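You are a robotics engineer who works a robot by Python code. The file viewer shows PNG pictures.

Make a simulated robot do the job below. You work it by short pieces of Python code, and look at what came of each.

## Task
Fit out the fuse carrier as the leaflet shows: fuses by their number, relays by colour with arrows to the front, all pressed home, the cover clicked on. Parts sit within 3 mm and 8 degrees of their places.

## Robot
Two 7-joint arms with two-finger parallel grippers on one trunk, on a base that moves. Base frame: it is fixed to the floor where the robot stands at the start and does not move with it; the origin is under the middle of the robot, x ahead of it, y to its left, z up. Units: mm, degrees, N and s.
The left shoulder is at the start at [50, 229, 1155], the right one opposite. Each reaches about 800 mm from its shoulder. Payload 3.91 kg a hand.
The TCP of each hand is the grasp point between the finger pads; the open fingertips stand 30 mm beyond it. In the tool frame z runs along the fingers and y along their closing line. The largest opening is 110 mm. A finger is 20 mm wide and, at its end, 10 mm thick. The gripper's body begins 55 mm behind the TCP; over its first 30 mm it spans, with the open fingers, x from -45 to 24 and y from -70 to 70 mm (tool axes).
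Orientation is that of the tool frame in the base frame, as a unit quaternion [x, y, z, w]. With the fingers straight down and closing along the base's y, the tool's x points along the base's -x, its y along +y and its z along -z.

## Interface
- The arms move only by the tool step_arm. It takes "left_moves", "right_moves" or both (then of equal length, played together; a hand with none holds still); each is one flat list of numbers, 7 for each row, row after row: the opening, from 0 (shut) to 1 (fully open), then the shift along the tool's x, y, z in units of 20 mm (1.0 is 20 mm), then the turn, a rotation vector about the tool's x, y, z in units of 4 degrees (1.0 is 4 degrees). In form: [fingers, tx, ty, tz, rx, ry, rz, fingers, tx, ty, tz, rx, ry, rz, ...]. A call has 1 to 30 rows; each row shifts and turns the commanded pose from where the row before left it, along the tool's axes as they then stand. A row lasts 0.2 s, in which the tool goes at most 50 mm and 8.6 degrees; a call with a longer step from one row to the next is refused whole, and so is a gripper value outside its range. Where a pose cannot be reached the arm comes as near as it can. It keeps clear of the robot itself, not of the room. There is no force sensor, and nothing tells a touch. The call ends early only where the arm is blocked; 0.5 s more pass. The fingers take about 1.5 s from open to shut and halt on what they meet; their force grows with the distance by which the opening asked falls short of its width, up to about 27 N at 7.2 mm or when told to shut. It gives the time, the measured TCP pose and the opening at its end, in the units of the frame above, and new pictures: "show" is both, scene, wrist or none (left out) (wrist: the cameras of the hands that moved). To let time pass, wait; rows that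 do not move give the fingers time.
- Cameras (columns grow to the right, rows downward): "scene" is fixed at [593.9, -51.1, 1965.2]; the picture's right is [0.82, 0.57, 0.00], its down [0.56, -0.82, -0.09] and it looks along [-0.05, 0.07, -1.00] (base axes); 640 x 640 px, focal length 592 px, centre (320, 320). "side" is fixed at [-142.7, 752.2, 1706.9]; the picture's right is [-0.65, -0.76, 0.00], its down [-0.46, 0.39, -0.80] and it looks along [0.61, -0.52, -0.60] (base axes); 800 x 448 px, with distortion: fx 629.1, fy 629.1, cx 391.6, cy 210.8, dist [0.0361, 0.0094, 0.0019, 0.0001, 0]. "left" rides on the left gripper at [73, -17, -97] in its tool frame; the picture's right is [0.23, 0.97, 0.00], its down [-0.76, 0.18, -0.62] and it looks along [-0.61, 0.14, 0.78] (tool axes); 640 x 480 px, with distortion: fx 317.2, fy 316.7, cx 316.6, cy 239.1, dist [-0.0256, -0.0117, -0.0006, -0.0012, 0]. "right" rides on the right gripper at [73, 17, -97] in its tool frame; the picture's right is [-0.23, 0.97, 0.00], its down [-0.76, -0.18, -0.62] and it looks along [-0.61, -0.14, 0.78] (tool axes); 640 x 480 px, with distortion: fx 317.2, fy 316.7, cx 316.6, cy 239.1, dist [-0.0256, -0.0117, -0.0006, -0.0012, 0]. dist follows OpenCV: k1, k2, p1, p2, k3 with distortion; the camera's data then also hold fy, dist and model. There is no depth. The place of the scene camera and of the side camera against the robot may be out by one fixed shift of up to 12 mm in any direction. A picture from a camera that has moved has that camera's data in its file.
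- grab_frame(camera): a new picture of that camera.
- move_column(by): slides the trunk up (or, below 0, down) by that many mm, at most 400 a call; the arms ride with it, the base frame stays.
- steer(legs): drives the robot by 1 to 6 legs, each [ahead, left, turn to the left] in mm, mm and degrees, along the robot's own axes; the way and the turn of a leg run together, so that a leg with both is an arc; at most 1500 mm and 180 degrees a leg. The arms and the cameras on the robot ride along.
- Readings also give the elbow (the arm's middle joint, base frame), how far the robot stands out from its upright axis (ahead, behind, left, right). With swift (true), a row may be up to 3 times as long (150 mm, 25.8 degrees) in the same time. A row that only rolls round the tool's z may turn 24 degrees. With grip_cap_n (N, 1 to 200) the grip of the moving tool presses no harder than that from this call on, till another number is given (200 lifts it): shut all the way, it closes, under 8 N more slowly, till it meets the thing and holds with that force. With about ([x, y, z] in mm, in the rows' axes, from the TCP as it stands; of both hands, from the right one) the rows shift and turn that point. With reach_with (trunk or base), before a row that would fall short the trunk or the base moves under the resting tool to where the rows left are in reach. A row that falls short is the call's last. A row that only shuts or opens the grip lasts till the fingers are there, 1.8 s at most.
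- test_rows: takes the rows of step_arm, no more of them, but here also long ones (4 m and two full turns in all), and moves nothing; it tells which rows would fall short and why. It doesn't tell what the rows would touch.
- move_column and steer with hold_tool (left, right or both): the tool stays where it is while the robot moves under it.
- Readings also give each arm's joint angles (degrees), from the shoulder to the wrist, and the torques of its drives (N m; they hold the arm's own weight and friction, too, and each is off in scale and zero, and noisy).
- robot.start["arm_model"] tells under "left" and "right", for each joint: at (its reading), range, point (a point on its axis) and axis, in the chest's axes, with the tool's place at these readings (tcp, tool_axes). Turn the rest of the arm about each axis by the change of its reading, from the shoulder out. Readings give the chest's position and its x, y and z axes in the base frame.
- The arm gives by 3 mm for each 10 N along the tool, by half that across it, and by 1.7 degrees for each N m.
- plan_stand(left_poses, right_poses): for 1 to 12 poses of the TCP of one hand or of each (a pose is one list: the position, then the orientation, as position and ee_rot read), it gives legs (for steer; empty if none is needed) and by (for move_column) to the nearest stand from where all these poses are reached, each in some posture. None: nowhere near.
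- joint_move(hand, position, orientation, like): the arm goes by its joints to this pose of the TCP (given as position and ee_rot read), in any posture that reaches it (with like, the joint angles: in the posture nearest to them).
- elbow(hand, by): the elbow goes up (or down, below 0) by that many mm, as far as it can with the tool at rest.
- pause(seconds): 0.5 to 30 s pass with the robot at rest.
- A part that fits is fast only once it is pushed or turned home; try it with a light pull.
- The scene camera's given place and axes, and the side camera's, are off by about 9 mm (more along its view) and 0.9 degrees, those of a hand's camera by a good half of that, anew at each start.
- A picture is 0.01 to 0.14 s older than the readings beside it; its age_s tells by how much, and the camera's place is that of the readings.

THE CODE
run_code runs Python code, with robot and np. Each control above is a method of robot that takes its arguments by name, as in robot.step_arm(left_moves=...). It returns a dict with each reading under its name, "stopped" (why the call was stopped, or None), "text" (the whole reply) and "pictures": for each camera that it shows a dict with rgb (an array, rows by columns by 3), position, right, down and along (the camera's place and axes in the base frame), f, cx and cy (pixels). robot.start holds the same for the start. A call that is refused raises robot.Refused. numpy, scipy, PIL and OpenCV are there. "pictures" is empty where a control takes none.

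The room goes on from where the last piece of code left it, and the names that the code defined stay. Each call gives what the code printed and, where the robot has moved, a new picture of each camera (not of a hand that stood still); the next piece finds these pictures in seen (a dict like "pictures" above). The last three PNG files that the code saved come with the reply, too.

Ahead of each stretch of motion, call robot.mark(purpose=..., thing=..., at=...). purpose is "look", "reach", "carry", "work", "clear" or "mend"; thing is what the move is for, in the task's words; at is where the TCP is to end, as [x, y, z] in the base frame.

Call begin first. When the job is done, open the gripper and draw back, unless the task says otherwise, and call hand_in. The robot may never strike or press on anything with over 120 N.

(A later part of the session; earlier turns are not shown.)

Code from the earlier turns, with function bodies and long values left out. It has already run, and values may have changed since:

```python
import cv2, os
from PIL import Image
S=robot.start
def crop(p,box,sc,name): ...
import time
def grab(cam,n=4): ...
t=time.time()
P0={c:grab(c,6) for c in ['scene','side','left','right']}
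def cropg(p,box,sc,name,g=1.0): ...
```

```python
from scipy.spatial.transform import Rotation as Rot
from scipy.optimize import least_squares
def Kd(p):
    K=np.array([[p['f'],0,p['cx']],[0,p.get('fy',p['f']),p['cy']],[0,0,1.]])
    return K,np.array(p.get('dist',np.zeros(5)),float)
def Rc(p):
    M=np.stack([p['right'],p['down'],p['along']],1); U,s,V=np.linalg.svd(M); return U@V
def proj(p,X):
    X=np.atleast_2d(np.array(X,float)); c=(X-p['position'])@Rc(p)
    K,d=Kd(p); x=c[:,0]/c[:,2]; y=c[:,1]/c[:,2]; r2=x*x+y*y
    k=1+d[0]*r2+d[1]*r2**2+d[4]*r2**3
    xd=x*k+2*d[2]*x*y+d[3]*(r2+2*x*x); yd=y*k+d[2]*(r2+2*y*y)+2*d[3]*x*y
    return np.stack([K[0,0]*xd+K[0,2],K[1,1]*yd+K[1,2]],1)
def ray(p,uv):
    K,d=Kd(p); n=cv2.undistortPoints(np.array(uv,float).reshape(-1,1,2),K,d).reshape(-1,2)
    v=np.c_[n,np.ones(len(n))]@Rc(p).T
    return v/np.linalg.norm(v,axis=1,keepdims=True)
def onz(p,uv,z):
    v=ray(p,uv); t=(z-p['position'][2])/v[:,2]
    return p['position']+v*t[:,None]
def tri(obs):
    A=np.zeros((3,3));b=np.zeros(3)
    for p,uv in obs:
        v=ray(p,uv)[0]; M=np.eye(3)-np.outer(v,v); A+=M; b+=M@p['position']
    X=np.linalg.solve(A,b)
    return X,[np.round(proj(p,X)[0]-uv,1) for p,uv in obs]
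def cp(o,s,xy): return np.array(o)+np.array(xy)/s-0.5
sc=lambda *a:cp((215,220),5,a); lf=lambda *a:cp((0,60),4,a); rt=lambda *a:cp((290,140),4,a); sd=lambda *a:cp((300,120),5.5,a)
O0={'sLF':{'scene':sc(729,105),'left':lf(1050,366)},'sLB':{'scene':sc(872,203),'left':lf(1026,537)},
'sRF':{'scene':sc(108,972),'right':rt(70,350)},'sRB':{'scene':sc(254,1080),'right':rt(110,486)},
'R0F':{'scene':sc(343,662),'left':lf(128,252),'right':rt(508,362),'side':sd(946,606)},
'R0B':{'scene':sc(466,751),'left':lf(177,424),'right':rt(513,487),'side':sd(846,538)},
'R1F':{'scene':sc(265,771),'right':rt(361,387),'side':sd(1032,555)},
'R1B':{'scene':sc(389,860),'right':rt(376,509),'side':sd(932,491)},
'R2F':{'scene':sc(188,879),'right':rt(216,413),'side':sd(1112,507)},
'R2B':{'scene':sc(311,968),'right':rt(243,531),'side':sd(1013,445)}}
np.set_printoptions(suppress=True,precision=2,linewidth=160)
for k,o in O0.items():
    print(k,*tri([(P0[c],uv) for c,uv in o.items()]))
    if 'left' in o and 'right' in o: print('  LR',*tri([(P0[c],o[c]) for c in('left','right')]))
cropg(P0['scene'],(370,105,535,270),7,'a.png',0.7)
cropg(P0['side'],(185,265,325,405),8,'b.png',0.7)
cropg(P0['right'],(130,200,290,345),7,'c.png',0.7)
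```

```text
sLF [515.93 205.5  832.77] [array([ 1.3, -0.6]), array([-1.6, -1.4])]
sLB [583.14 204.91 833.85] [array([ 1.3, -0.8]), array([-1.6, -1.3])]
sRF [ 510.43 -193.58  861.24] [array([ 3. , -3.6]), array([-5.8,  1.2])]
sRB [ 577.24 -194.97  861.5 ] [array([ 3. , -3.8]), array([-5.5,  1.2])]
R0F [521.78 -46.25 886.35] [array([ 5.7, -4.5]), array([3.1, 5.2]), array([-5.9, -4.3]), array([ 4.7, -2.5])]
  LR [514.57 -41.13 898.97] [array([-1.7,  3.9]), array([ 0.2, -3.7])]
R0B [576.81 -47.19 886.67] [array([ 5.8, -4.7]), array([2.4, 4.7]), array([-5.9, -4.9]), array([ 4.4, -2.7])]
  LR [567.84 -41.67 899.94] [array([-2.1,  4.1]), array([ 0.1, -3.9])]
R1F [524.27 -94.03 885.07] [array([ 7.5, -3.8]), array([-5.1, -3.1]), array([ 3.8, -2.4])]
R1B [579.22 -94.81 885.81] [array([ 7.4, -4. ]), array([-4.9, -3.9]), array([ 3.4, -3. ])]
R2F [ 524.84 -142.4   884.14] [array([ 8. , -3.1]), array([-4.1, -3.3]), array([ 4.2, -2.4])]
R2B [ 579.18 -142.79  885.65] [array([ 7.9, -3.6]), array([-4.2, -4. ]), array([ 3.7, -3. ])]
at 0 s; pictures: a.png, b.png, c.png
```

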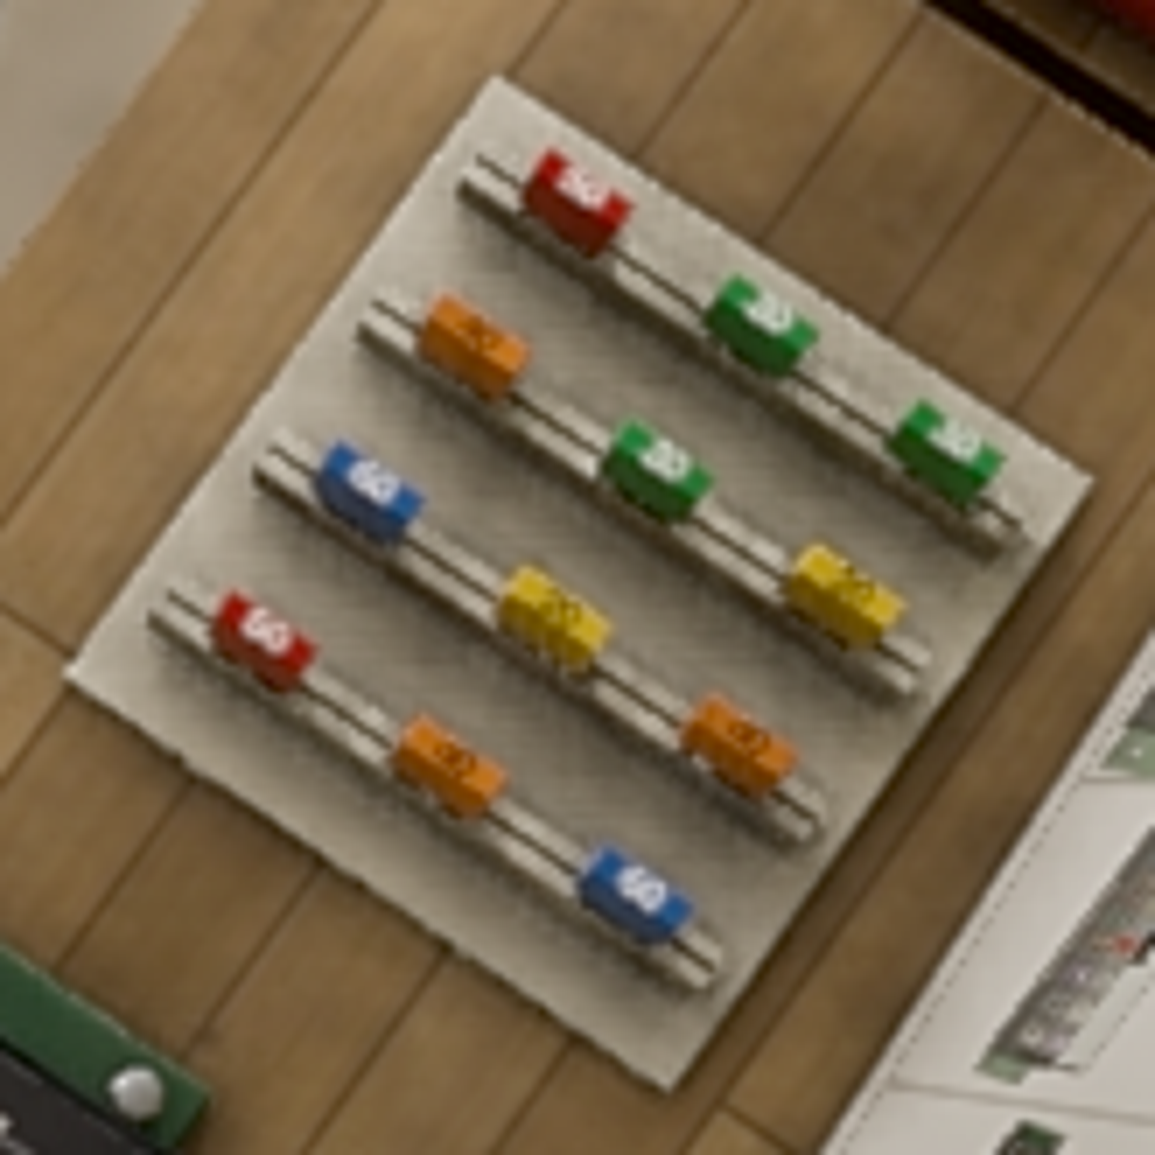

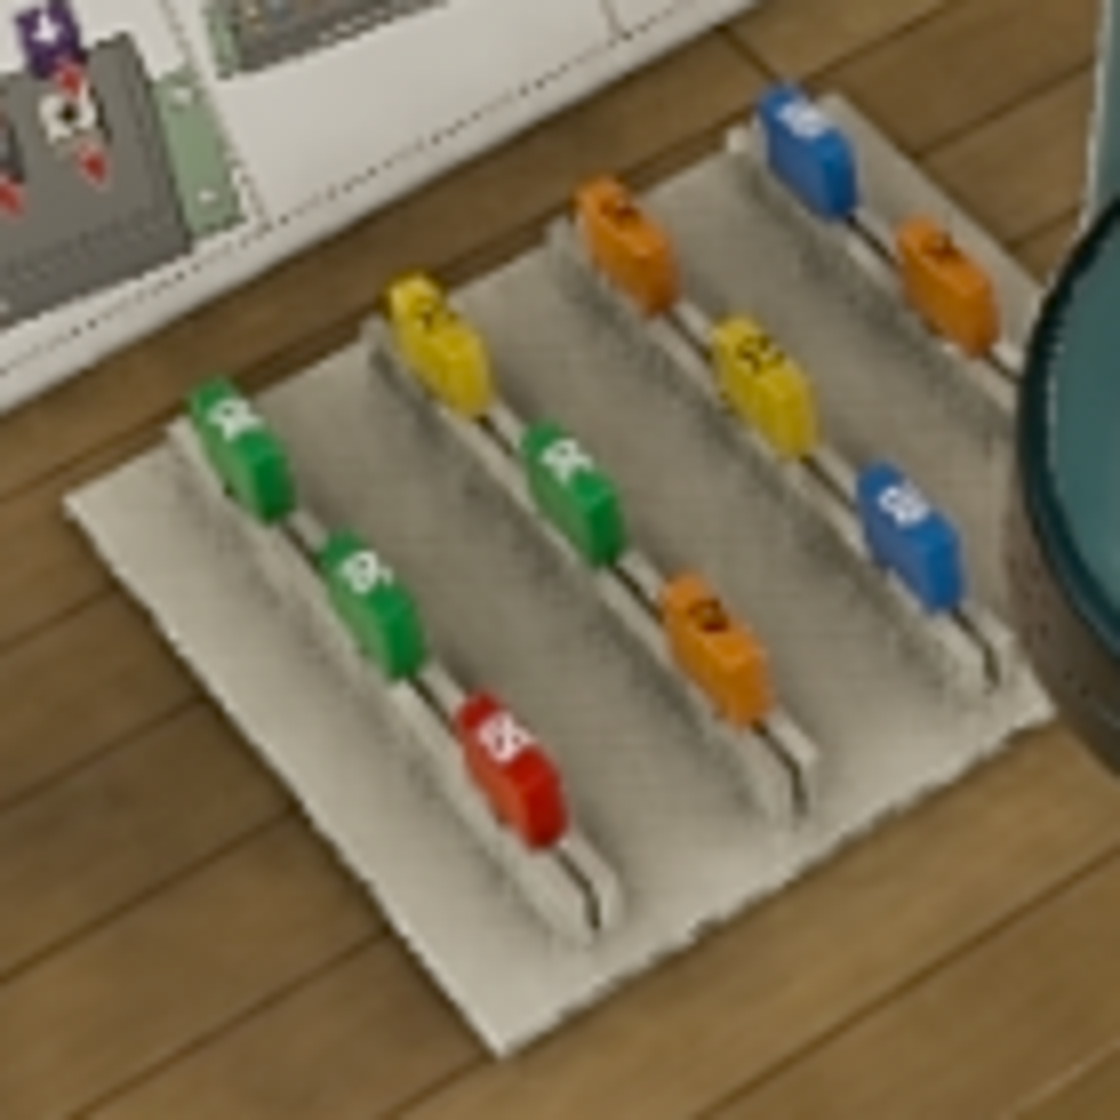

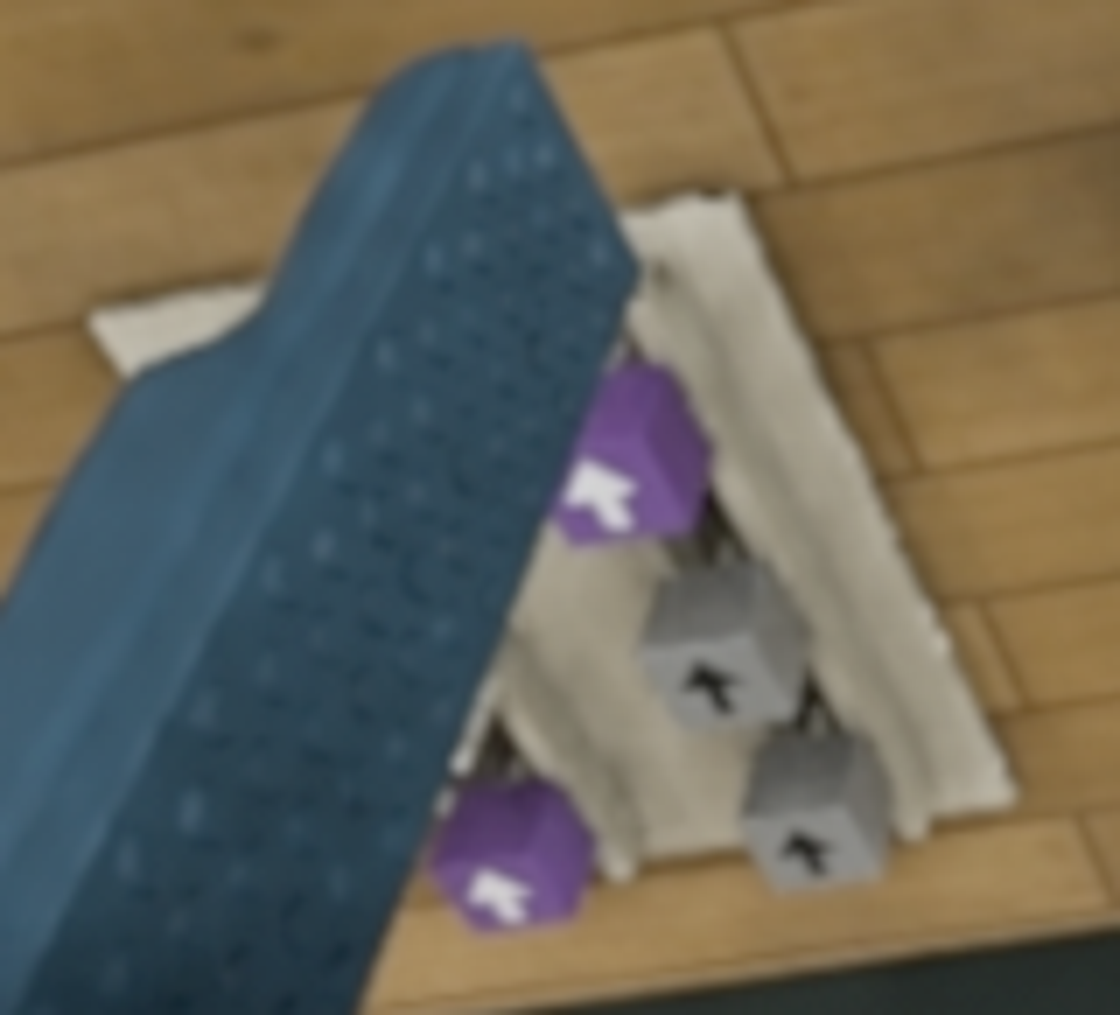

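```python
def pose(r,h): return np.array(r[h+'_position'],float),Rot.from_quat(r[h+'_ee_rot']).as_matrix()
def draw(p,box,s,name,pts=(),lines=(),g=0.7,col=(255,0,255)):
    rgb=p['rgb'] if isinstance(p,dict) else p
    a=(255*(rgb/255.)**g).astype(np.uint8)
    im=Image.fromarray(a).crop(box); im=np.array(im.resize((int(im.width*s),int(im.height*s)),Image.BICUBIC))
    f=lambda uv:(np.array(uv)+.5-np.array(box[:2]))*s-.5
    for uv in pts:
        q=f(uv); cv2.circle(im,(int(q[0]*16),int(q[1]*16)),40,col,-1,cv2.LINE_AA,4)
    for L in lines:
        q=(f(L)*16).astype(np.int32); cv2.polylines(im,[q],False,col,1,cv2.LINE_AA,4)
    if name: Image.fromarray(im).save(name)
    return im
for h,n in(('left','a.png'),('right','b.png')):
    t,R=pose(S,h); g=S[h+'_finger_gap']
    p=P0[h]
    print(h,(p['position']-t)@R, R.T@Rc(p))
    L=[]
    for s_ in(-1,1):
        X=np.array([[10,s_*g/2,-30],[10,s_*g/2,30],[-10,s_*g/2,30],[-10,s_*g/2,-30]])
        L.append(proj(p,X@R.T+t)); print(L[-1][1:3])
    draw(p,(100,120,560,340) if h=='left' else (120,130,580,350),3.2,n,lines=L)
```

```text
left [ 74.  -15.1 -97.4] [[ 0.23 -0.76 -0.61]
 [ 0.97  0.18  0.14]
 [ 0.   -0.62  0.78]]
[[190.28 149.48]
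 [190.79 189.96]]
[[431.96 200.74]
 [414.46 233.55]]
right [ 73.16  17.75 -97.54] [[-0.23 -0.76 -0.6 ]
 [ 0.97 -0.18 -0.14]
 [-0.   -0.62  0.78]]
[[196.44 201.16]
 [214.46 233.99]]
[[436.33 149.58]
 [436.57 190.06]]
at 0 s; pictures: a.png, b.png
```

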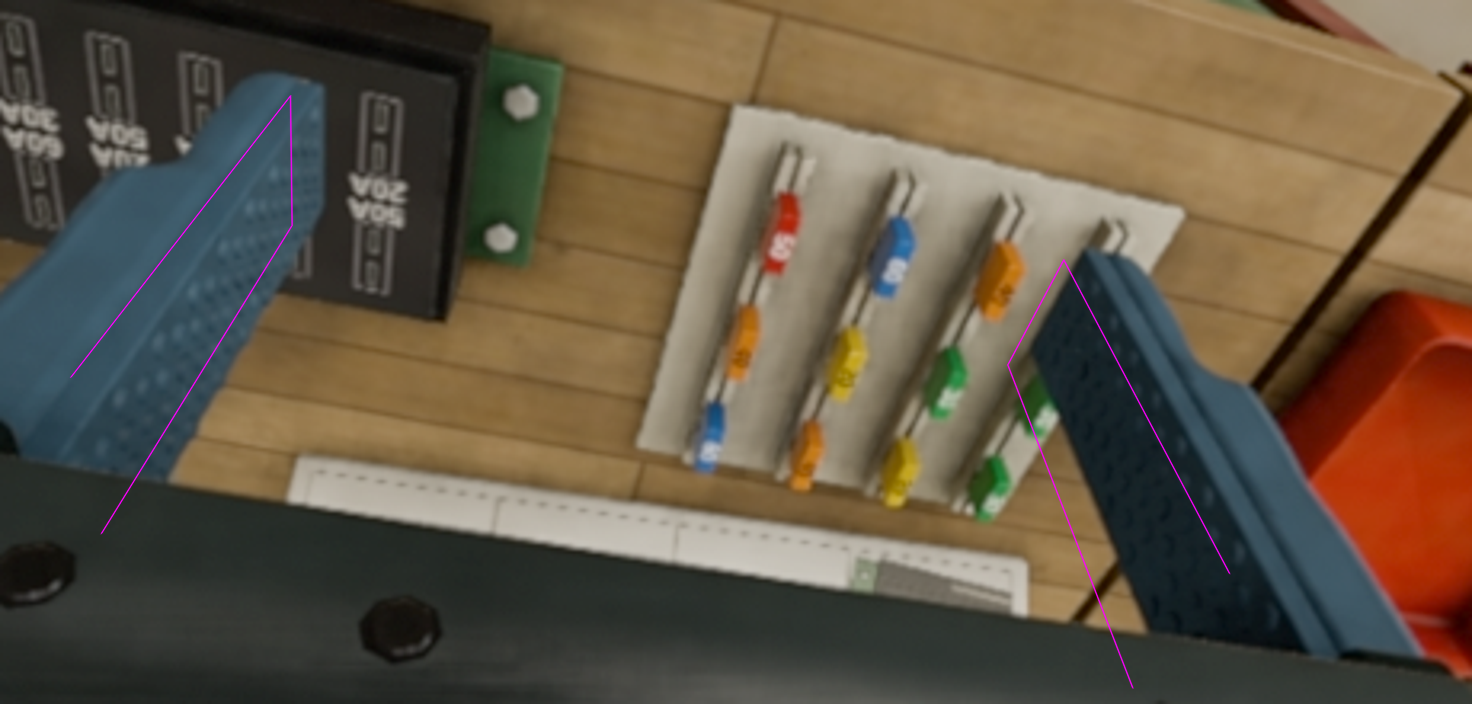

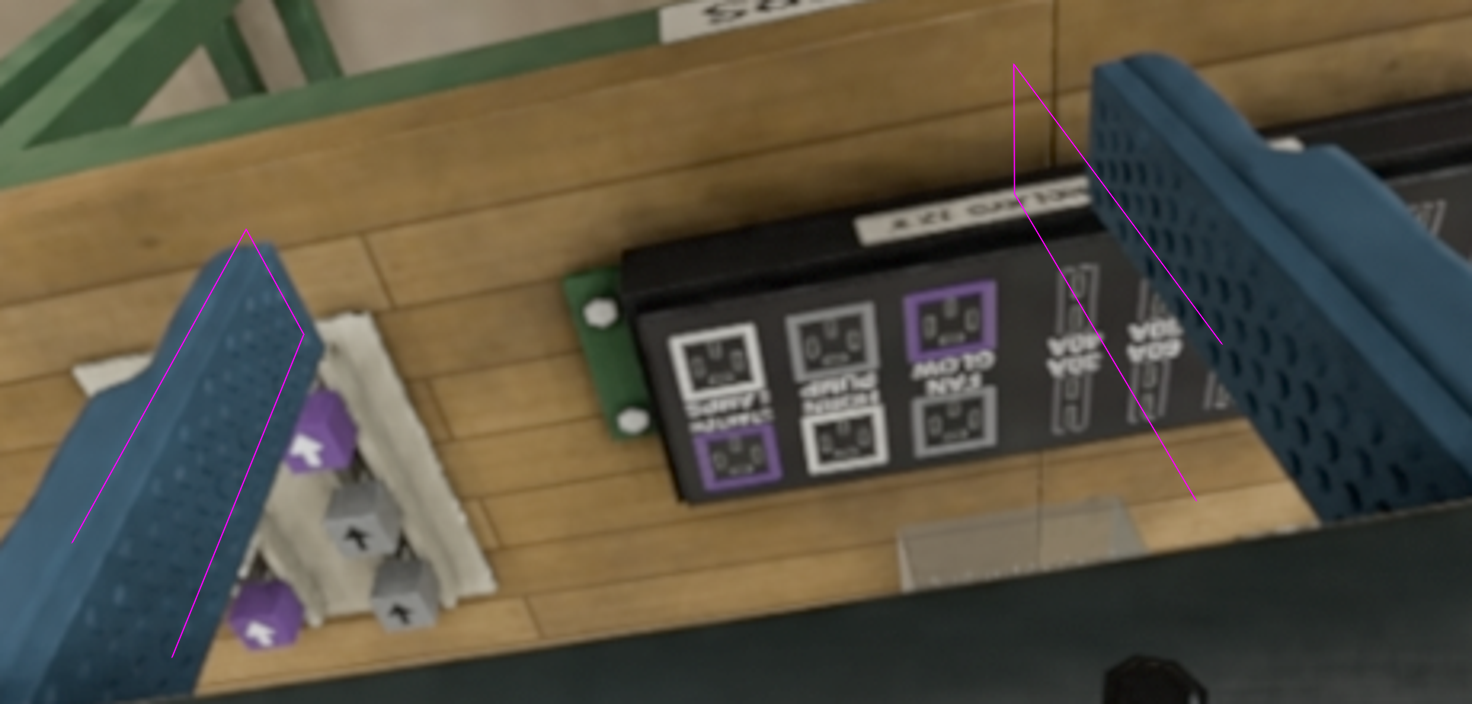

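```python
fs=lambda *a:cp((370,105),7,a); fd=lambda *a:cp((185,265),8,a); fl=lambda *a:cp((280,140),6,a)
rs=lambda *a:cp((135,445),7,a); rd=lambda *a:cp((480,130),9,a); rr=lambda *a:cp((130,200),7,a)
def add(k,c,uv): O0.setdefault(k,{})[c]=uv
for k,uv in dict(f30=(586,185),f31=(772,312),f32=(958,437),f20=(484,334),f21=(668,459),f22=(858,582),f10=(378,481),f11=(565,605),f12=(751,735),f00=(270,628),f01=(460,755),f02=(646,885),tNL=(497,75),tFL=(1093,480),tFR=(668,1090),tNR=(65,677)).items(): add(k,'scene',fs(*uv))
for k,uv in dict(f30=(506,738),f31=(365,572),f32=(232,418),f20=(711,615),f21=(566,458),f22=(433,312),f10=(905,503),f11=(758,352),f12=(622,210),f01=(942,248),f02=(801,115),tNL=(502,1053),tFL=(65,500),tFR=(832,95)).items(): add(k,'side',fd(*uv))
for k,uv in dict(f00=(385,345),f01=(311,552),f02=(247,727),f10=(596,388),f11=(507,588),f12=(431,758),f20=(802,432),f21=(700,625),f22=(608,790),f31=(883,662),f32=(783,822),tNR=(298,76),tNL=(1140,274),tFR=(115,718)).items(): add(k,'left',fl(*uv))
for k,uv in dict(r00=(436,318),r01=(627,459),r02=(822,601),r10=(243,584),r11=(437,728),r12=(633,872),uNL=(427,82),uFL=(1046,540),uFR=(704,1029),uNR=(80,568)).items(): add(k,'scene',rs(*uv))
for k,uv in dict(r00=(641,452),r01=(462,355),r02=(287,264),r11=(652,254),r12=(479,168),uNL=(655,708),uFL=(82,380),uNR=(1008,488)).items(): add(k,'side',rd(*uv))
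for k,uv in dict(r00=(598,497),r01=(710,686),r02=(805,852),r12=(499,897),uNL=(737,192),uFL=(1016,800),uNR=(88,317)).items(): add(k,'right',rr(*uv))
FO={'left':[((10,-55.1,30),cp((100,120),3.2,(323,85))),((-10,-55.1,30),cp((100,120),3.2,(324,207))),((10,55.1,30),cp((100,120),3.2,(1085,251))),((-10,55.1,30),cp((100,120),3.2,(1032,348)))],
'right':[((10,-55,30),cp((120,130),3.2,(272,243))),((-10,-55,30),cp((120,130),3.2,(323,350))),((10,55,30),cp((120,130),3.2,(1093,68))),((-10,55,30),cp((120,130),3.2,(1090,205)))]}
def corr(p,d):
    R=Rc(p); R2=R@Rot.from_rotvec(np.radians(d[3:6])).as_matrix()
    q=dict(p); q['position']=p['position']+R@d[:3]; q['right'],q['down'],q['along']=R2.T; return q
cams=['scene','side','left','right']
def grp(k):
    if k[0]=='f': return 'zf'
    if k[0]=='r': return 'zr'
    if k[0]=='R': return 'zc'
    if k[0] in 'tu': return 'zt'
    if k[0]=='s': return 'zs'
Z=['zf','zr','zc','zt','zs']; ks=list(O0)
x0=np.r_[np.zeros(24),[890,895,890,855,860],np.concatenate([onz(P0['scene'],O0[k]['scene'],885)[0,:2] for k in ks])]
def unp(x):
    C={c:x[6*i:6*i+6] for i,c in enumerate(cams)}; z=dict(zip(Z,x[24:29]))
    X={k:np.r_[x[29+2*i:31+2*i],z[grp(k)]] for i,k in enumerate(ks)}
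    return C,z,X
def res(x):
    C,z,X=unp(x); Q={c:corr(P0[c],C[c]) for c in cams}; r=[]
    for k in ks:
        for c,uv in O0[k].items(): r+=list((proj(Q[c],X[k])[0]-uv)/0.4)
    for h in FO:
        t,R=pose(S,h)
        for Xt,uv in FO[h]: r+=list((proj(Q[h],R@Xt+t)[0]-uv)/1.0)
    for c in cams:
        s=[10,10,14,.7,.7,.7] if c in('scene','side') else [4,4,6,.45,.45,.45]
        r+=list(C[c]/s)
    return np.array(r)
sol=least_squares(res,x0); C0,z0,X0=unp(sol.x)
print(np.sqrt(np.mean(sol.fun**2)),C0,z0,sep='\n'); print(sol.fun[-40:-24])
for k in ks: print(k,X0[k])
Q0={c:corr(P0[c],C0[c]) for c in cams}
cv=lambda *a:cp((345,355),5.5,a)
for z in (920,950): print('handle',z,onz(Q0['scene'],[cv(582,470),cv(742,583),cv(722,616),cv(566,502)],z))
for z in (855,900): print('cover',z,onz(Q0['scene'],[cv(277,58),cv(1200,715),cv(998,1020),cv(65,350)],z))
print('edge',onz(Q0['scene'],[(437,58),(68,563),(260,298)],z0['zt']-3))
print('leaf',[tri([(Q0['scene'],a),(Q0['side'],b)]) for a,b in [(cp((425,155),4.5,(565,68)),cp((85,90),4.5,(370,1062))),(cp((425,155),4.5,(620,1115)),cp((85,90),4.5,(940,47)))]])
```

```text
0.5051884654720963
{'scene': array([ 3.89,  2.52, 15.57,  0.51,  0.04, -0.29]), 'side': array([ 2.6 ,  0.7 , -2.81,  0.42,  0.5 ,  0.41]), 'left': array([-4.41,  1.19, -1.71, -0.39,  0.16,  0.04]), 'right': array([-6.12, -1.29,  9.27,  0.65, -0.16,  0.02])}
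{'zf': np.float64(876.9388477260795), 'zr': np.float64(881.4406787451921), 'zc': np.float64(890.182174076533), 'zt': np.float64(839.1220166985819), 'zs': np.float64(849.0651976853089)}
[ 0.54 -0.62 -0.13  1.59  0.23 -1.49 -1.11  0.8  -1.17 -0.18  1.42  1.13  0.2  -0.75 -0.49 -0.27]
sLF [514.73 206.31 849.07]
sLB [580.5  205.94 849.07]
sRF [ 509.93 -192.3   849.07]
sRB [ 576.44 -193.49  849.07]
R0F [518.48 -49.32 890.18]
R0B [572.99 -50.12 890.18]
R1F [517.83 -96.56 890.18]
R1B [572.28 -97.47 890.18]
R2F [ 517.65 -143.79  890.18]
R2B [ 571.75 -144.42  890.18]
f30 [541.99 472.15 876.94]
f31 [602.2  471.5  876.94]
f32 [662.04 470.76 876.94]
f20 [541.98 422.29 876.94]
f21 [601.71 421.57 876.94]
f22 [661.65 420.66 876.94]
f10 [541.47 372.24 876.94]
f11 [601.38 371.57 876.94]
f12 [661.18 370.38 876.94]
f00 [541.05 322.46 876.94]
f01 [601.25 321.62 876.94]
f02 [660.96 320.57 876.94]
tNL [501.95 502.76 839.12]
tFL [701.41 499.44 839.12]
tFR [699.42 290.77 839.12]
tNR [500.27 292.77 839.12]
r00 [ 532.49 -335.19  881.44]
r01 [ 592.16 -335.73  881.44]
r02 [ 652.46 -336.33  881.44]
r10 [ 530.9  -415.19  881.44]
r11 [ 591.19 -415.81  881.44]
r12 [ 651.61 -416.37  881.44]
uNL [ 492.45 -297.88  839.12]
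uFL [ 693.35 -301.89  839.12]
uFR [ 691.49 -452.13  839.12]
uNR [ 491.24 -450.37  839.12]
handle 920 [[842.85  -9.81 920.  ]
 [902.77 -10.37 920.  ]
 [903.17 -22.32 920.  ]
 [844.17 -20.83 920.  ]]
handle 950 [[835.71 -10.98 950.  ]
 [893.88 -11.52 950.  ]
 [894.27 -23.12 950.  ]
 [836.99 -21.67 950.  ]]
cover 855 [[ 699.23   48.03  855.  ]
 [1069.23   42.16  855.  ]
 [1067.26  -77.45  855.  ]
 [ 695.41  -72.27  855.  ]]
cover 900 [[ 695.05   44.01  900.  ]
 [1049.85   38.38  900.  ]
 [1047.96  -76.32  900.  ]
 [ 691.4   -71.35  900.  ]]
edge [[ 431.47  598.07  836.12]
 [ 413.47 -585.19  836.12]
 [ 420.      9.29  836.12]]
leaf [(array([736.88, 532.87, 838.12]), [array([ 0.1, -0. ]), array([0.1, 0. ])]), (array([ 900.81,  116.64, 1098.63]), [array([-1.5,  0.3]), array([-0.9, -0.3])])]
at 0 s; pictures: none, as the robot has not moved
```

```python
q=[0,1,0,0]
Lp=[[662,471,893]+q,[662,471,980]+q,[541,322,893]+q,[518,0,930]+q,[573,0,980]+q,[518,160,930]+q]
Rp=[[652,-416,897]+q,[652,-416,980]+q,[518,-49,930]+q,[573,-49,980]+q,[518,-144,930]+q]
r=robot.plan_stand(left_poses=Lp,right_poses=Rp); print(r)
r=robot.plan_stand(right_poses=[[868,-16,940]+q,[868,-16,1010]+q]); print(r)
r=robot.plan_stand(left_poses=[[868,-16,940]+q,[868,-16,1010]+q]); print(r)
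print(P0['left']['position'],P0['right']['position'])
print(S['text'])
```

```text
{'stopped': None, 'text': 'legs: [[225.0, 0.0, 0.0]]\nby: 0.0', 'legs': [[225.0, 0.0, 0.0]], 'by': 0.0, 'pictures': {}}
{'stopped': None, 'text': 'legs: [[225.0, 150.0, 0.0], [0.0, 0.0, 30.0]]\nby: -100.0', 'legs': [[225.0, 150.0, 0.0], [0.0, 0.0, 30.0]], 'by': -100.0, 'pictures': {}}
{'stopped': None, 'text': 'legs: [[225.0, -150.0, 0.0], [0.0, 0.0, -30.0]]\nby: -100.0', 'legs': [[225.0, -150.0, 0.0], [0.0, 0.0, -30.0]], 'by': -100.0, 'pictures': {}}
[ 333.   241.1 1238.8] [ 254.4 -110.9 1224.4]
clock: 0.0
left_position: [407.0, 256.2, 1141.4]
left_ee_rot: [0.0, 1.0, 0.0, 0.0]
left_finger_gap: 110.3
left_joint angles: [101.2, 54.3, -70.6, 106.0, -74.6, 115.2, -123.7]
left_joint torques: [12.01, -1.53, 5.0, -1.13, 0.0, -0.01, -0.13]
left_elbow: [241.7, 470.4, 1201.0]
right_position: [327.6, -128.7, 1126.9]
right_ee_rot: [-0.001, 1.0, -0.001, 0.0]
right_finger_gap: 109.9
right_joint angles: [94.1, 35.9, -60.5, 120.5, -69.4, 115.2, -89.9]
right_joint torques: [10.61, 1.23, 5.93, -1.63, -0.14, -0.31, 0.05]
right_elbow: [308.8, -397.4, 1185.5]
trunk travel left (down, up): [-375.0, 128.0]
robot x, y, heading: [-5.3, 1.5, 0.1]
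stands out: [454.0, 295.0, 539.0, 466.0]
chest position: [-0.5, 1.5, 1154.5]
chest axes: [[1.0, 0.0, 0.0], [0.0, 1.0, 0.0], [0.0, 0.0, 1.0]]
at 0 s; pictures: scene, side
```

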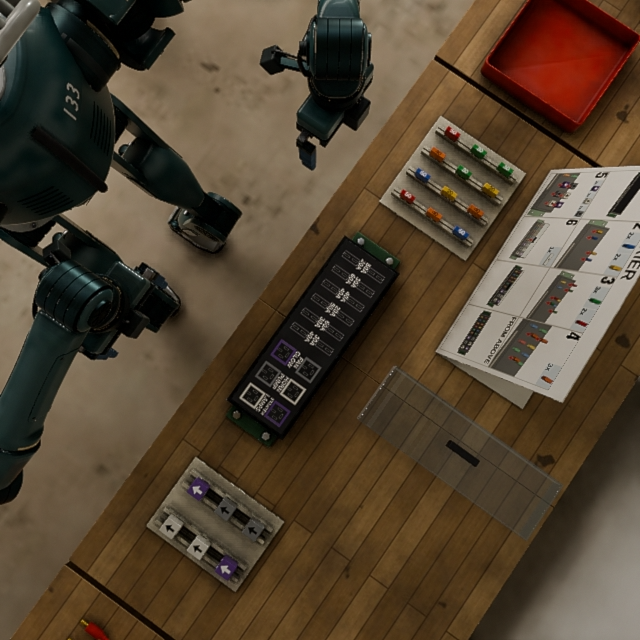

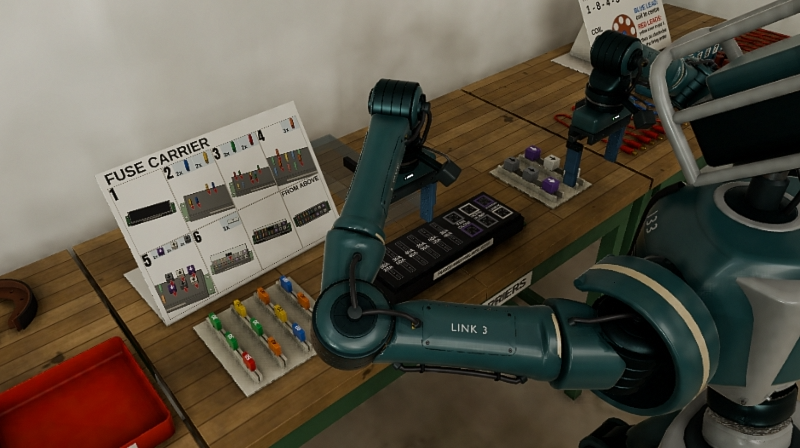

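```python
R0=np.diag([-1.,1,-1])
def rowsfor(p0,Rr,path,f=1.0):
    rows=[];p=np.array(p0,float);R=Rr.copy()
    for w in path:
        if isinstance(w,tuple): p1,R1=np.array(w[0],float),w[1]
        else: p1,R1=np.array(w,float),R
        rows+= [f]+list(R.T@(p1-p)/20)+list(np.degrees(Rot.from_matrix(R.T@R1).as_rotvec())/4)
        p,R=p1,R1
    return [float(a) for a in rows]
for d in (150,180,210,230):
    sh=np.array([d,0,0])
    path=[np.array(a)-sh for a in ([541,372,960],[662,471,960],[662,471,893],[662,471,980],[518,160,980],[518,160,925],[518,0,925],[518,0,980])]
    r=robot.test_rows(left_moves=rowsfor(S['left_position'],R0,path)); print(d,'L',r['text'])
    path=[np.array(a)-sh for a in ([532,-335,980],[652,-416,980],[652,-416,895],[652,-416,980],[518,-49,980],[518,-49,925])]
    r=robot.test_rows(right_moves=rowsfor(S['right_position'],R0,path)); print(d,'R',r['text'])
```

```text
150 L every row is in reach
150 R every row is in reach
180 L every row is in reach
180 R every row is in reach
210 L every row is in reach
210 R every row is in reach
230 L every row is in reach
230 R every row is in reach
at 0 s; pictures: scene, side
```

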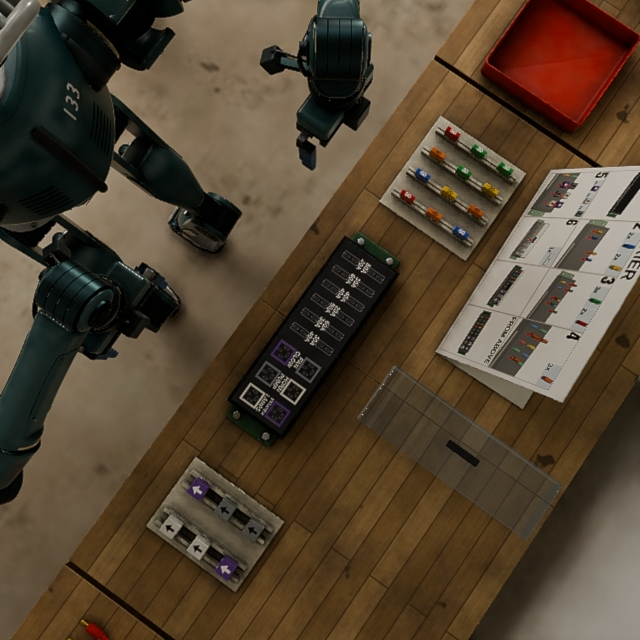

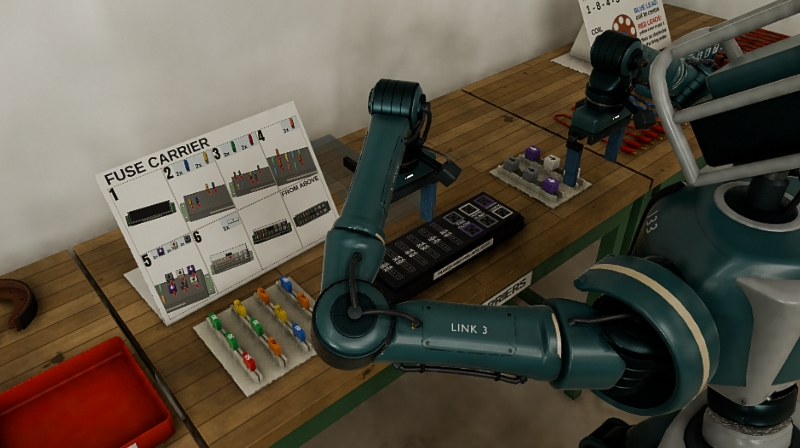

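```python
def Rz(a): return Rot.from_euler('z',a,degrees=True).as_matrix()
def Ry(a): return Rot.from_euler('y',a,degrees=True).as_matrix()
def Rx(a): return Rot.from_euler('x',a,degrees=True).as_matrix()
for d,dy in ((200,0),(220,0),(220,40)):
  for tilt in (0,12,20):
    sh=np.array([d,dy,0]); Rt=Ry(-tilt)@R0
    out=[]
    for yaw in (90,-90):
        path=[(np.array([700,-16,1050])-sh,Rt),np.array([862,-16,940])-sh,np.array([862,-16,1040])-sh,(np.array([545,6,1040])-sh,Rz(yaw)@Rt),np.array([545,6,975])-sh]
        r=robot.test_rows(right_moves=rowsfor(S['right_position'],R0,path)); out.append(r['text'][:230].replace('\n',' | '))
    print(d,dy,tilt,out)
```

```text
200 0 0 ['right hand would fall short: row 2, 3, 4, 5 (row 2: joint 4 at its end (1 is at the shoulder); short by 48.0 mm and 0.0 degrees; another posture of the arm reaches the last pose; with reach_with the robot looks for a place from wh', 'right hand would fall short: row 2, 3, 4 (row 2: joint 4 at its end (1 is at the shoulder); short by 48.0 mm and 0.0 degrees; another posture of the arm reaches the last pose; with reach_with the robot looks for a place from which']
200 0 12 ['right hand would fall short: row 3, 4, 5 (row 3: the arm is stretched; short by 25.0 mm and 0.0 degrees; another posture of the arm reaches the last pose; with reach_with the robot looks for a place from which the rows are in reac', 'right hand would fall short: row 3 (row 3: the arm is stretched; short by 25.0 mm and 0.0 degrees; another posture of the arm reaches the last pose; with reach_with the robot looks for a place from which the rows are in reach)']
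200 0 20 ['right hand would fall short: row 4, 5 (row 4: joint 7 at its end (1 is at the shoulder); short by 35.0 mm and 10.0 degrees; another posture of the arm reaches the last pose; with reach_with the robot looks for a place from which t', 'every row is in reach']
220 0 0 ['right hand would fall short: row 2, 3 (row 2: the arm is stretched; short by 24.0 mm and 0.0 degrees; another posture of the arm reaches the last pose; with reach_with the robot looks for a place from which the rows are in reach)', 'right hand would fall short: row 2, 3 (row 2: the arm is stretched; short by 24.0 mm and 0.0 degrees; another posture of the arm reaches the last pose; with reach_with the robot looks for a place from which the rows are in reach)']
220 0 12 ['right hand would fall short: row 5 (row 5: joint 7 at its end (1 is at the shoulder); short by 33.0 mm and 1.0 degrees; another posture of the arm reaches the last pose; with reach_with the robot looks for a place from which the r', 'every row is in reach']
220 0 20 ['right hand would fall short: row 4, 5 (row 4: joint 7 at its end (1 is at the shoulder); short by 9.0 mm and 3.0 degrees; another posture of the arm reaches the last pose; with reach_with the robot looks for a place from which the', 'every row is in reach']
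220 40 0 ['right hand would fall short: row 2, 3, 5 (row 2: the arm is stretched; short by 8.0 mm and 0.0 degrees; another posture of the arm reaches the last pose; with reach_with the robot looks for a place from which the rows are in reach', 'right hand would fall short: row 2, 3 (row 2: the arm is stretched; short by 8.0 mm and 0.0 degrees; another posture of the arm reaches the last pose; with reach_with the robot looks for a place from which the rows are in reach)']
220 40 12 ['right hand would fall short: row 4, 5 (row 4: joint 7 at its end (1 is at the shoulder); short by 18.0 mm and 5.0 degrees; another posture of the arm reaches the last pose; with reach_with the robot looks for a place from which th', 'every row is in reach']
220 40 20 ['right hand would fall short: row 4, 5 (row 4: joint 7 at its end (1 is at the shoulder); short by 33.0 mm and 10.0 degrees; another posture of the arm reaches the last pose; with reach_with the robot looks for a place from which t', 'every row is in reach']
at 0 s; pictures: scene, side
```

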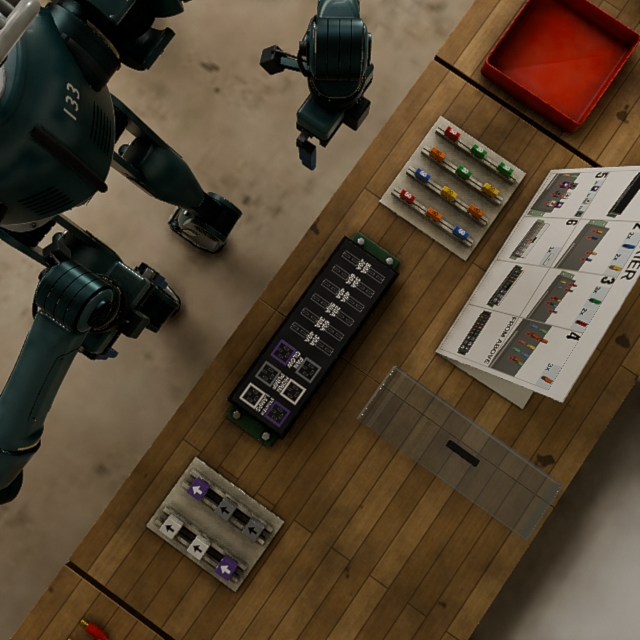

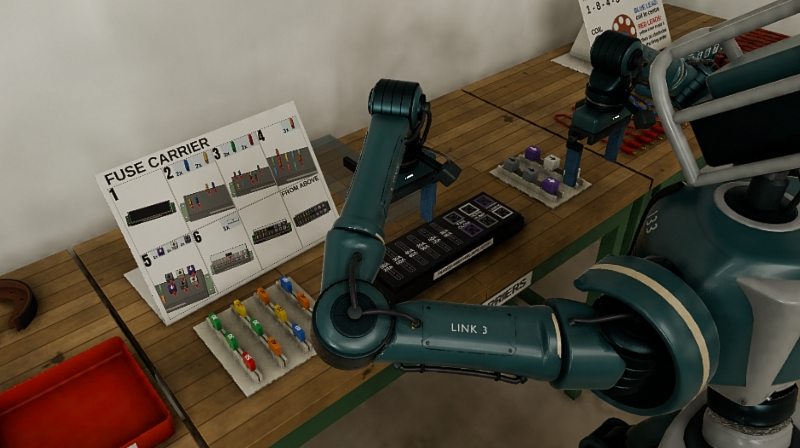

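```python
L=[]
for z in (836,):
    L.append(proj(Q0['scene'],[[200,y,z] for y in np.linspace(-250,250,5)]))
    L.append(proj(Q0['scene'],[[150,y,z] for y in np.linspace(-250,250,5)]))
    L.append(proj(Q0['scene'],[[100,y,z] for y in np.linspace(-250,250,5)]))
draw(P0['scene'],(0,0,280,340),3.5,'a.png',lines=L,g=0.5)
L=[proj(Q0['side'],[[x,y,836] for y in np.linspace(-250,250,5)]) for x in (200,150,100)]
draw(P0['side'],(520,150,800,448),3.5,'b.png',lines=L,g=0.5)
for z in (1000,1100,1200,1300): print(z,onz(Q0['scene'],[(113,150),(108,188)],z))
```

```text
1000 [[ 103.47   63.82 1000.  ]
 [ 135.27    7.26 1000.  ]]
1100 [[ 155.53   51.85 1100.  ]
 [ 183.98    1.24 1100.  ]]
1200 [[ 207.59   39.88 1200.  ]
 [ 232.69   -4.77 1200.  ]]
1300 [[ 259.64   27.9  1300.  ]
 [ 281.4   -10.79 1300.  ]]
at 0 s; pictures: a.png, b.png
```

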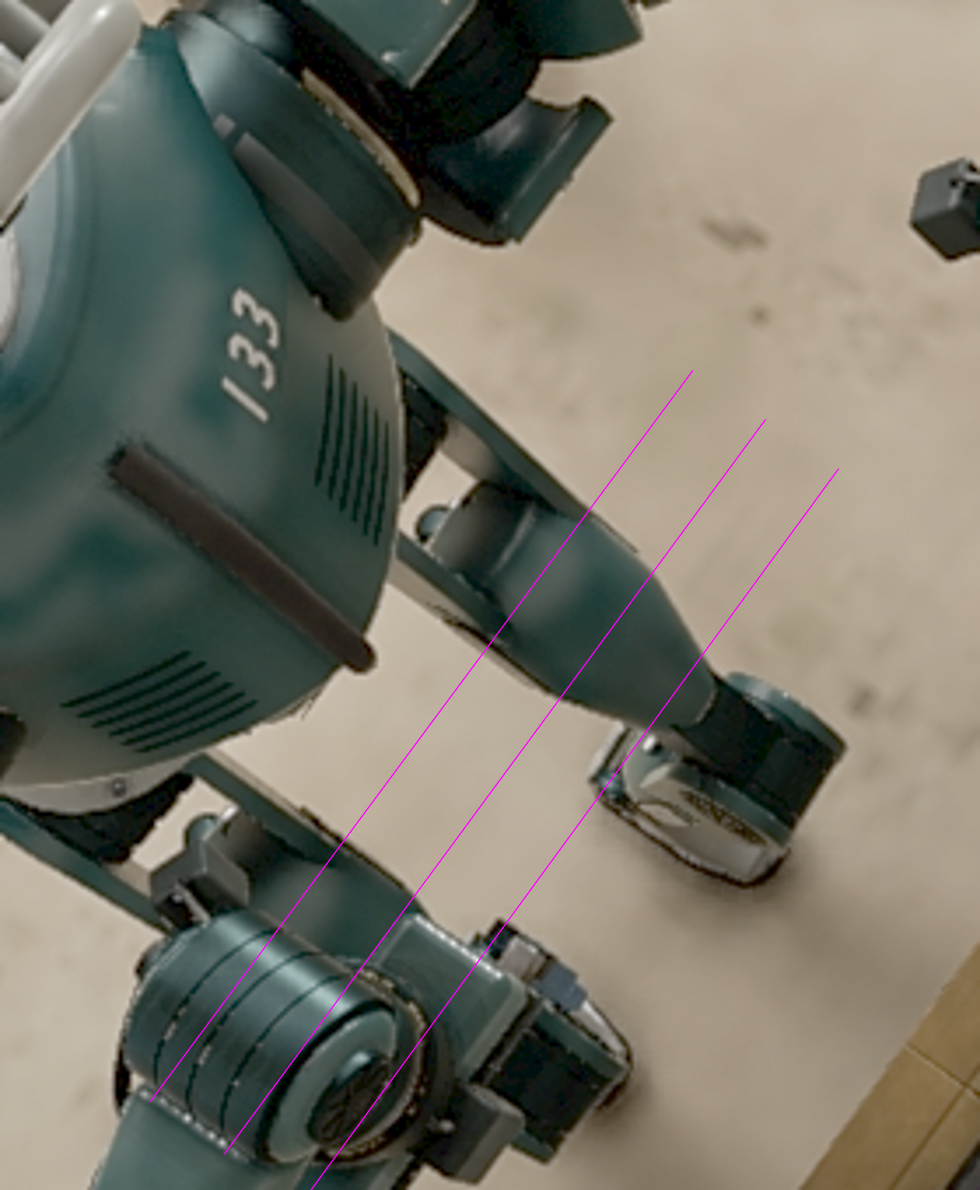

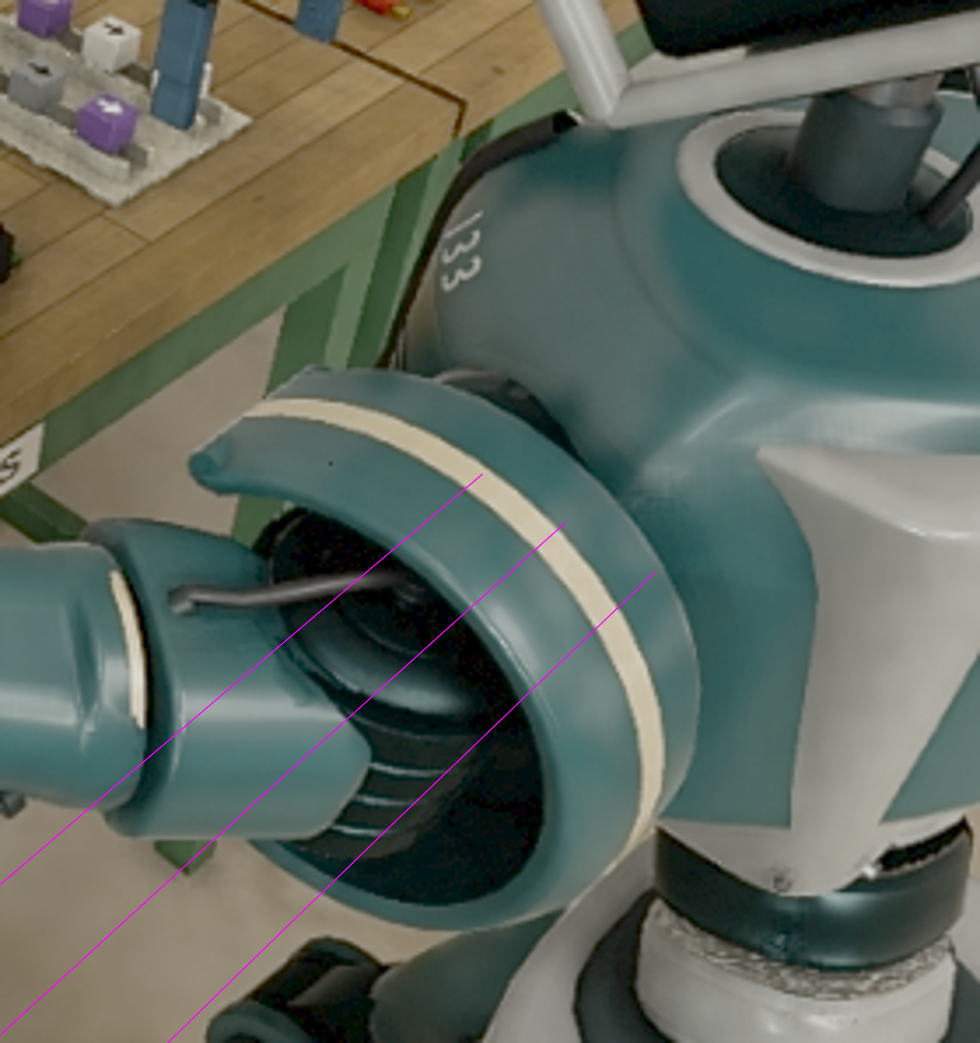

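```python
LOG=[]
def show(r,hs=('left','right')):
    print('t',r['clock'],'stopped',r['stopped'])
    for h in hs:
        t,R=pose(r,h); e=np.degrees(Rot.from_matrix(R@R0.T).as_rotvec())
        print(h,t,'rot',e,'gap',r[h+'_finger_gap'],'J',r[h+'_joint angles'],'T',r[h+'_joint torques'])
    print('base',r['robot x, y, heading'],'chest',r['chest position'])
robot.mark(purpose='reach',thing='fuses',at=[607,256,1141])
r=robot.steer(legs=[[200,0,0]]); LOG.append(r); show(r); print(r['text'])
P1={c:grab(c,4) for c in ['scene','left','right']}
for h in('left','right'):
    t,R=pose(r,h); print(h,(P1[h]['position']-t)@R, P1[h]['position'])
```

```text
t 1.9 stopped None
left [ 603.7  255.2 1142.8] rot [0. 0. 0.] gap 110.3 J [101.2, 54.3, -70.6, 106.0, -74.6, 115.2, -123.7] T [12.13, -1.19, 4.99, -1.27, -0.02, -0.01, -0.15]
right [ 525.1 -128.5 1128.2] rot [-0.11  0.11  0.  ] gap 109.9 J [94.1, 35.9, -60.5, 120.5, -69.4, 115.2, -89.9] T [10.93, 1.33, 5.92, -1.71, -0.14, -0.33, 0.0]
base [195.0, 0.4, -0.1] chest [198.8, -0.0, 1154.6]
clock: 1.9
left_position: [603.7, 255.2, 1142.8]
left_ee_rot: [0.0, 1.0, 0.0, 0.0]
left_finger_gap: 110.3
left_joint angles: [101.2, 54.3, -70.6, 106.0, -74.6, 115.2, -123.7]
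left_joint torques: [12.13, -1.19, 4.99, -1.27, -0.02, -0.01, -0.15]
left_elbow: [436.7, 468.8, 1198.0]
right_position: [525.1, -128.5, 1128.2]
right_ee_rot: [0.0, 1.0, -0.001, -0.001]
right_finger_gap: 109.9
right_joint angles: [94.1, 35.9, -60.5, 120.5, -69.4, 115.2, -89.9]
right_joint torques: [10.93, 1.33, 5.92, -1.71, -0.14, -0.33, 0.0]
right_elbow: [505.5, -394.4, 1182.6]
trunk travel left (down, up): [-375.0, 128.0]
robot x, y, heading: [195.0, 0.4, -0.1]
stands out: [454.0, 295.0, 539.0, 466.0]
chest position: [198.8, -0.0, 1154.6]
chest axes: [[1.0, -0.0012, -0.0004], [0.0012, 1.0, 0.0], [0.0004, 0.0, 1.0]]
left [ 72.8 -14.9 -96.8] [ 530.9  240.3 1239.6]
right [ 73.89  17.41 -96.29] [ 451.4 -110.9 1224.6]
at 2 s; pictures: scene, right, left, side
```

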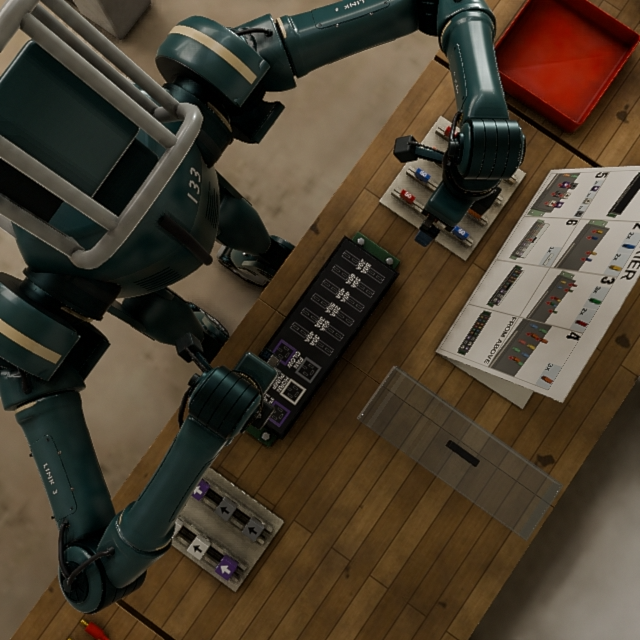

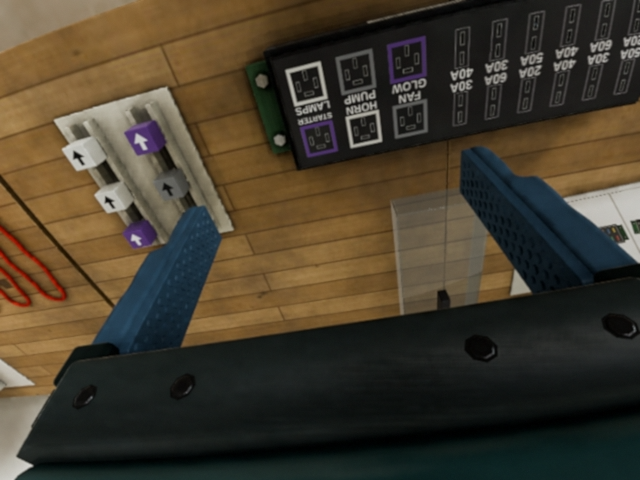

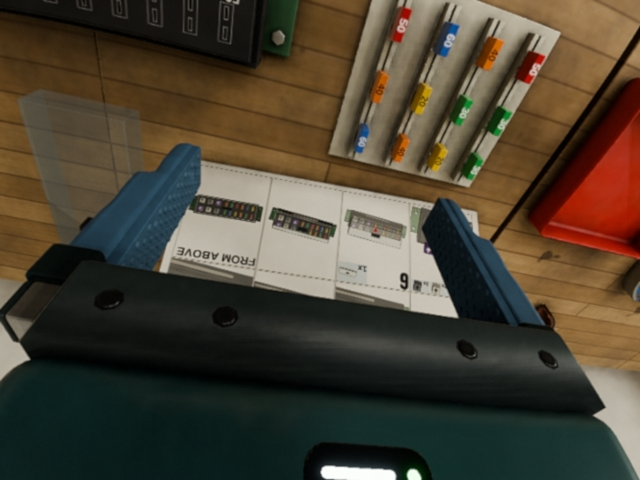

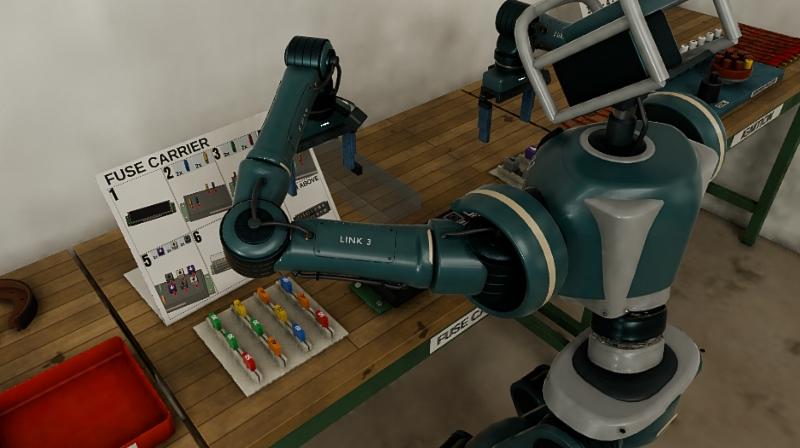

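```python
draw(P1['right'],(240,0,640,180),3.8,'a.png',g=0.7)
draw(P1['left'],(320,0,570,195),5.5,'b.png',g=0.8)
draw(P1['left'],(150,160,490,310),4.4,'c.png',g=1.0)
```

```text
at 2 s; pictures: a.png, b.png, c.png
```

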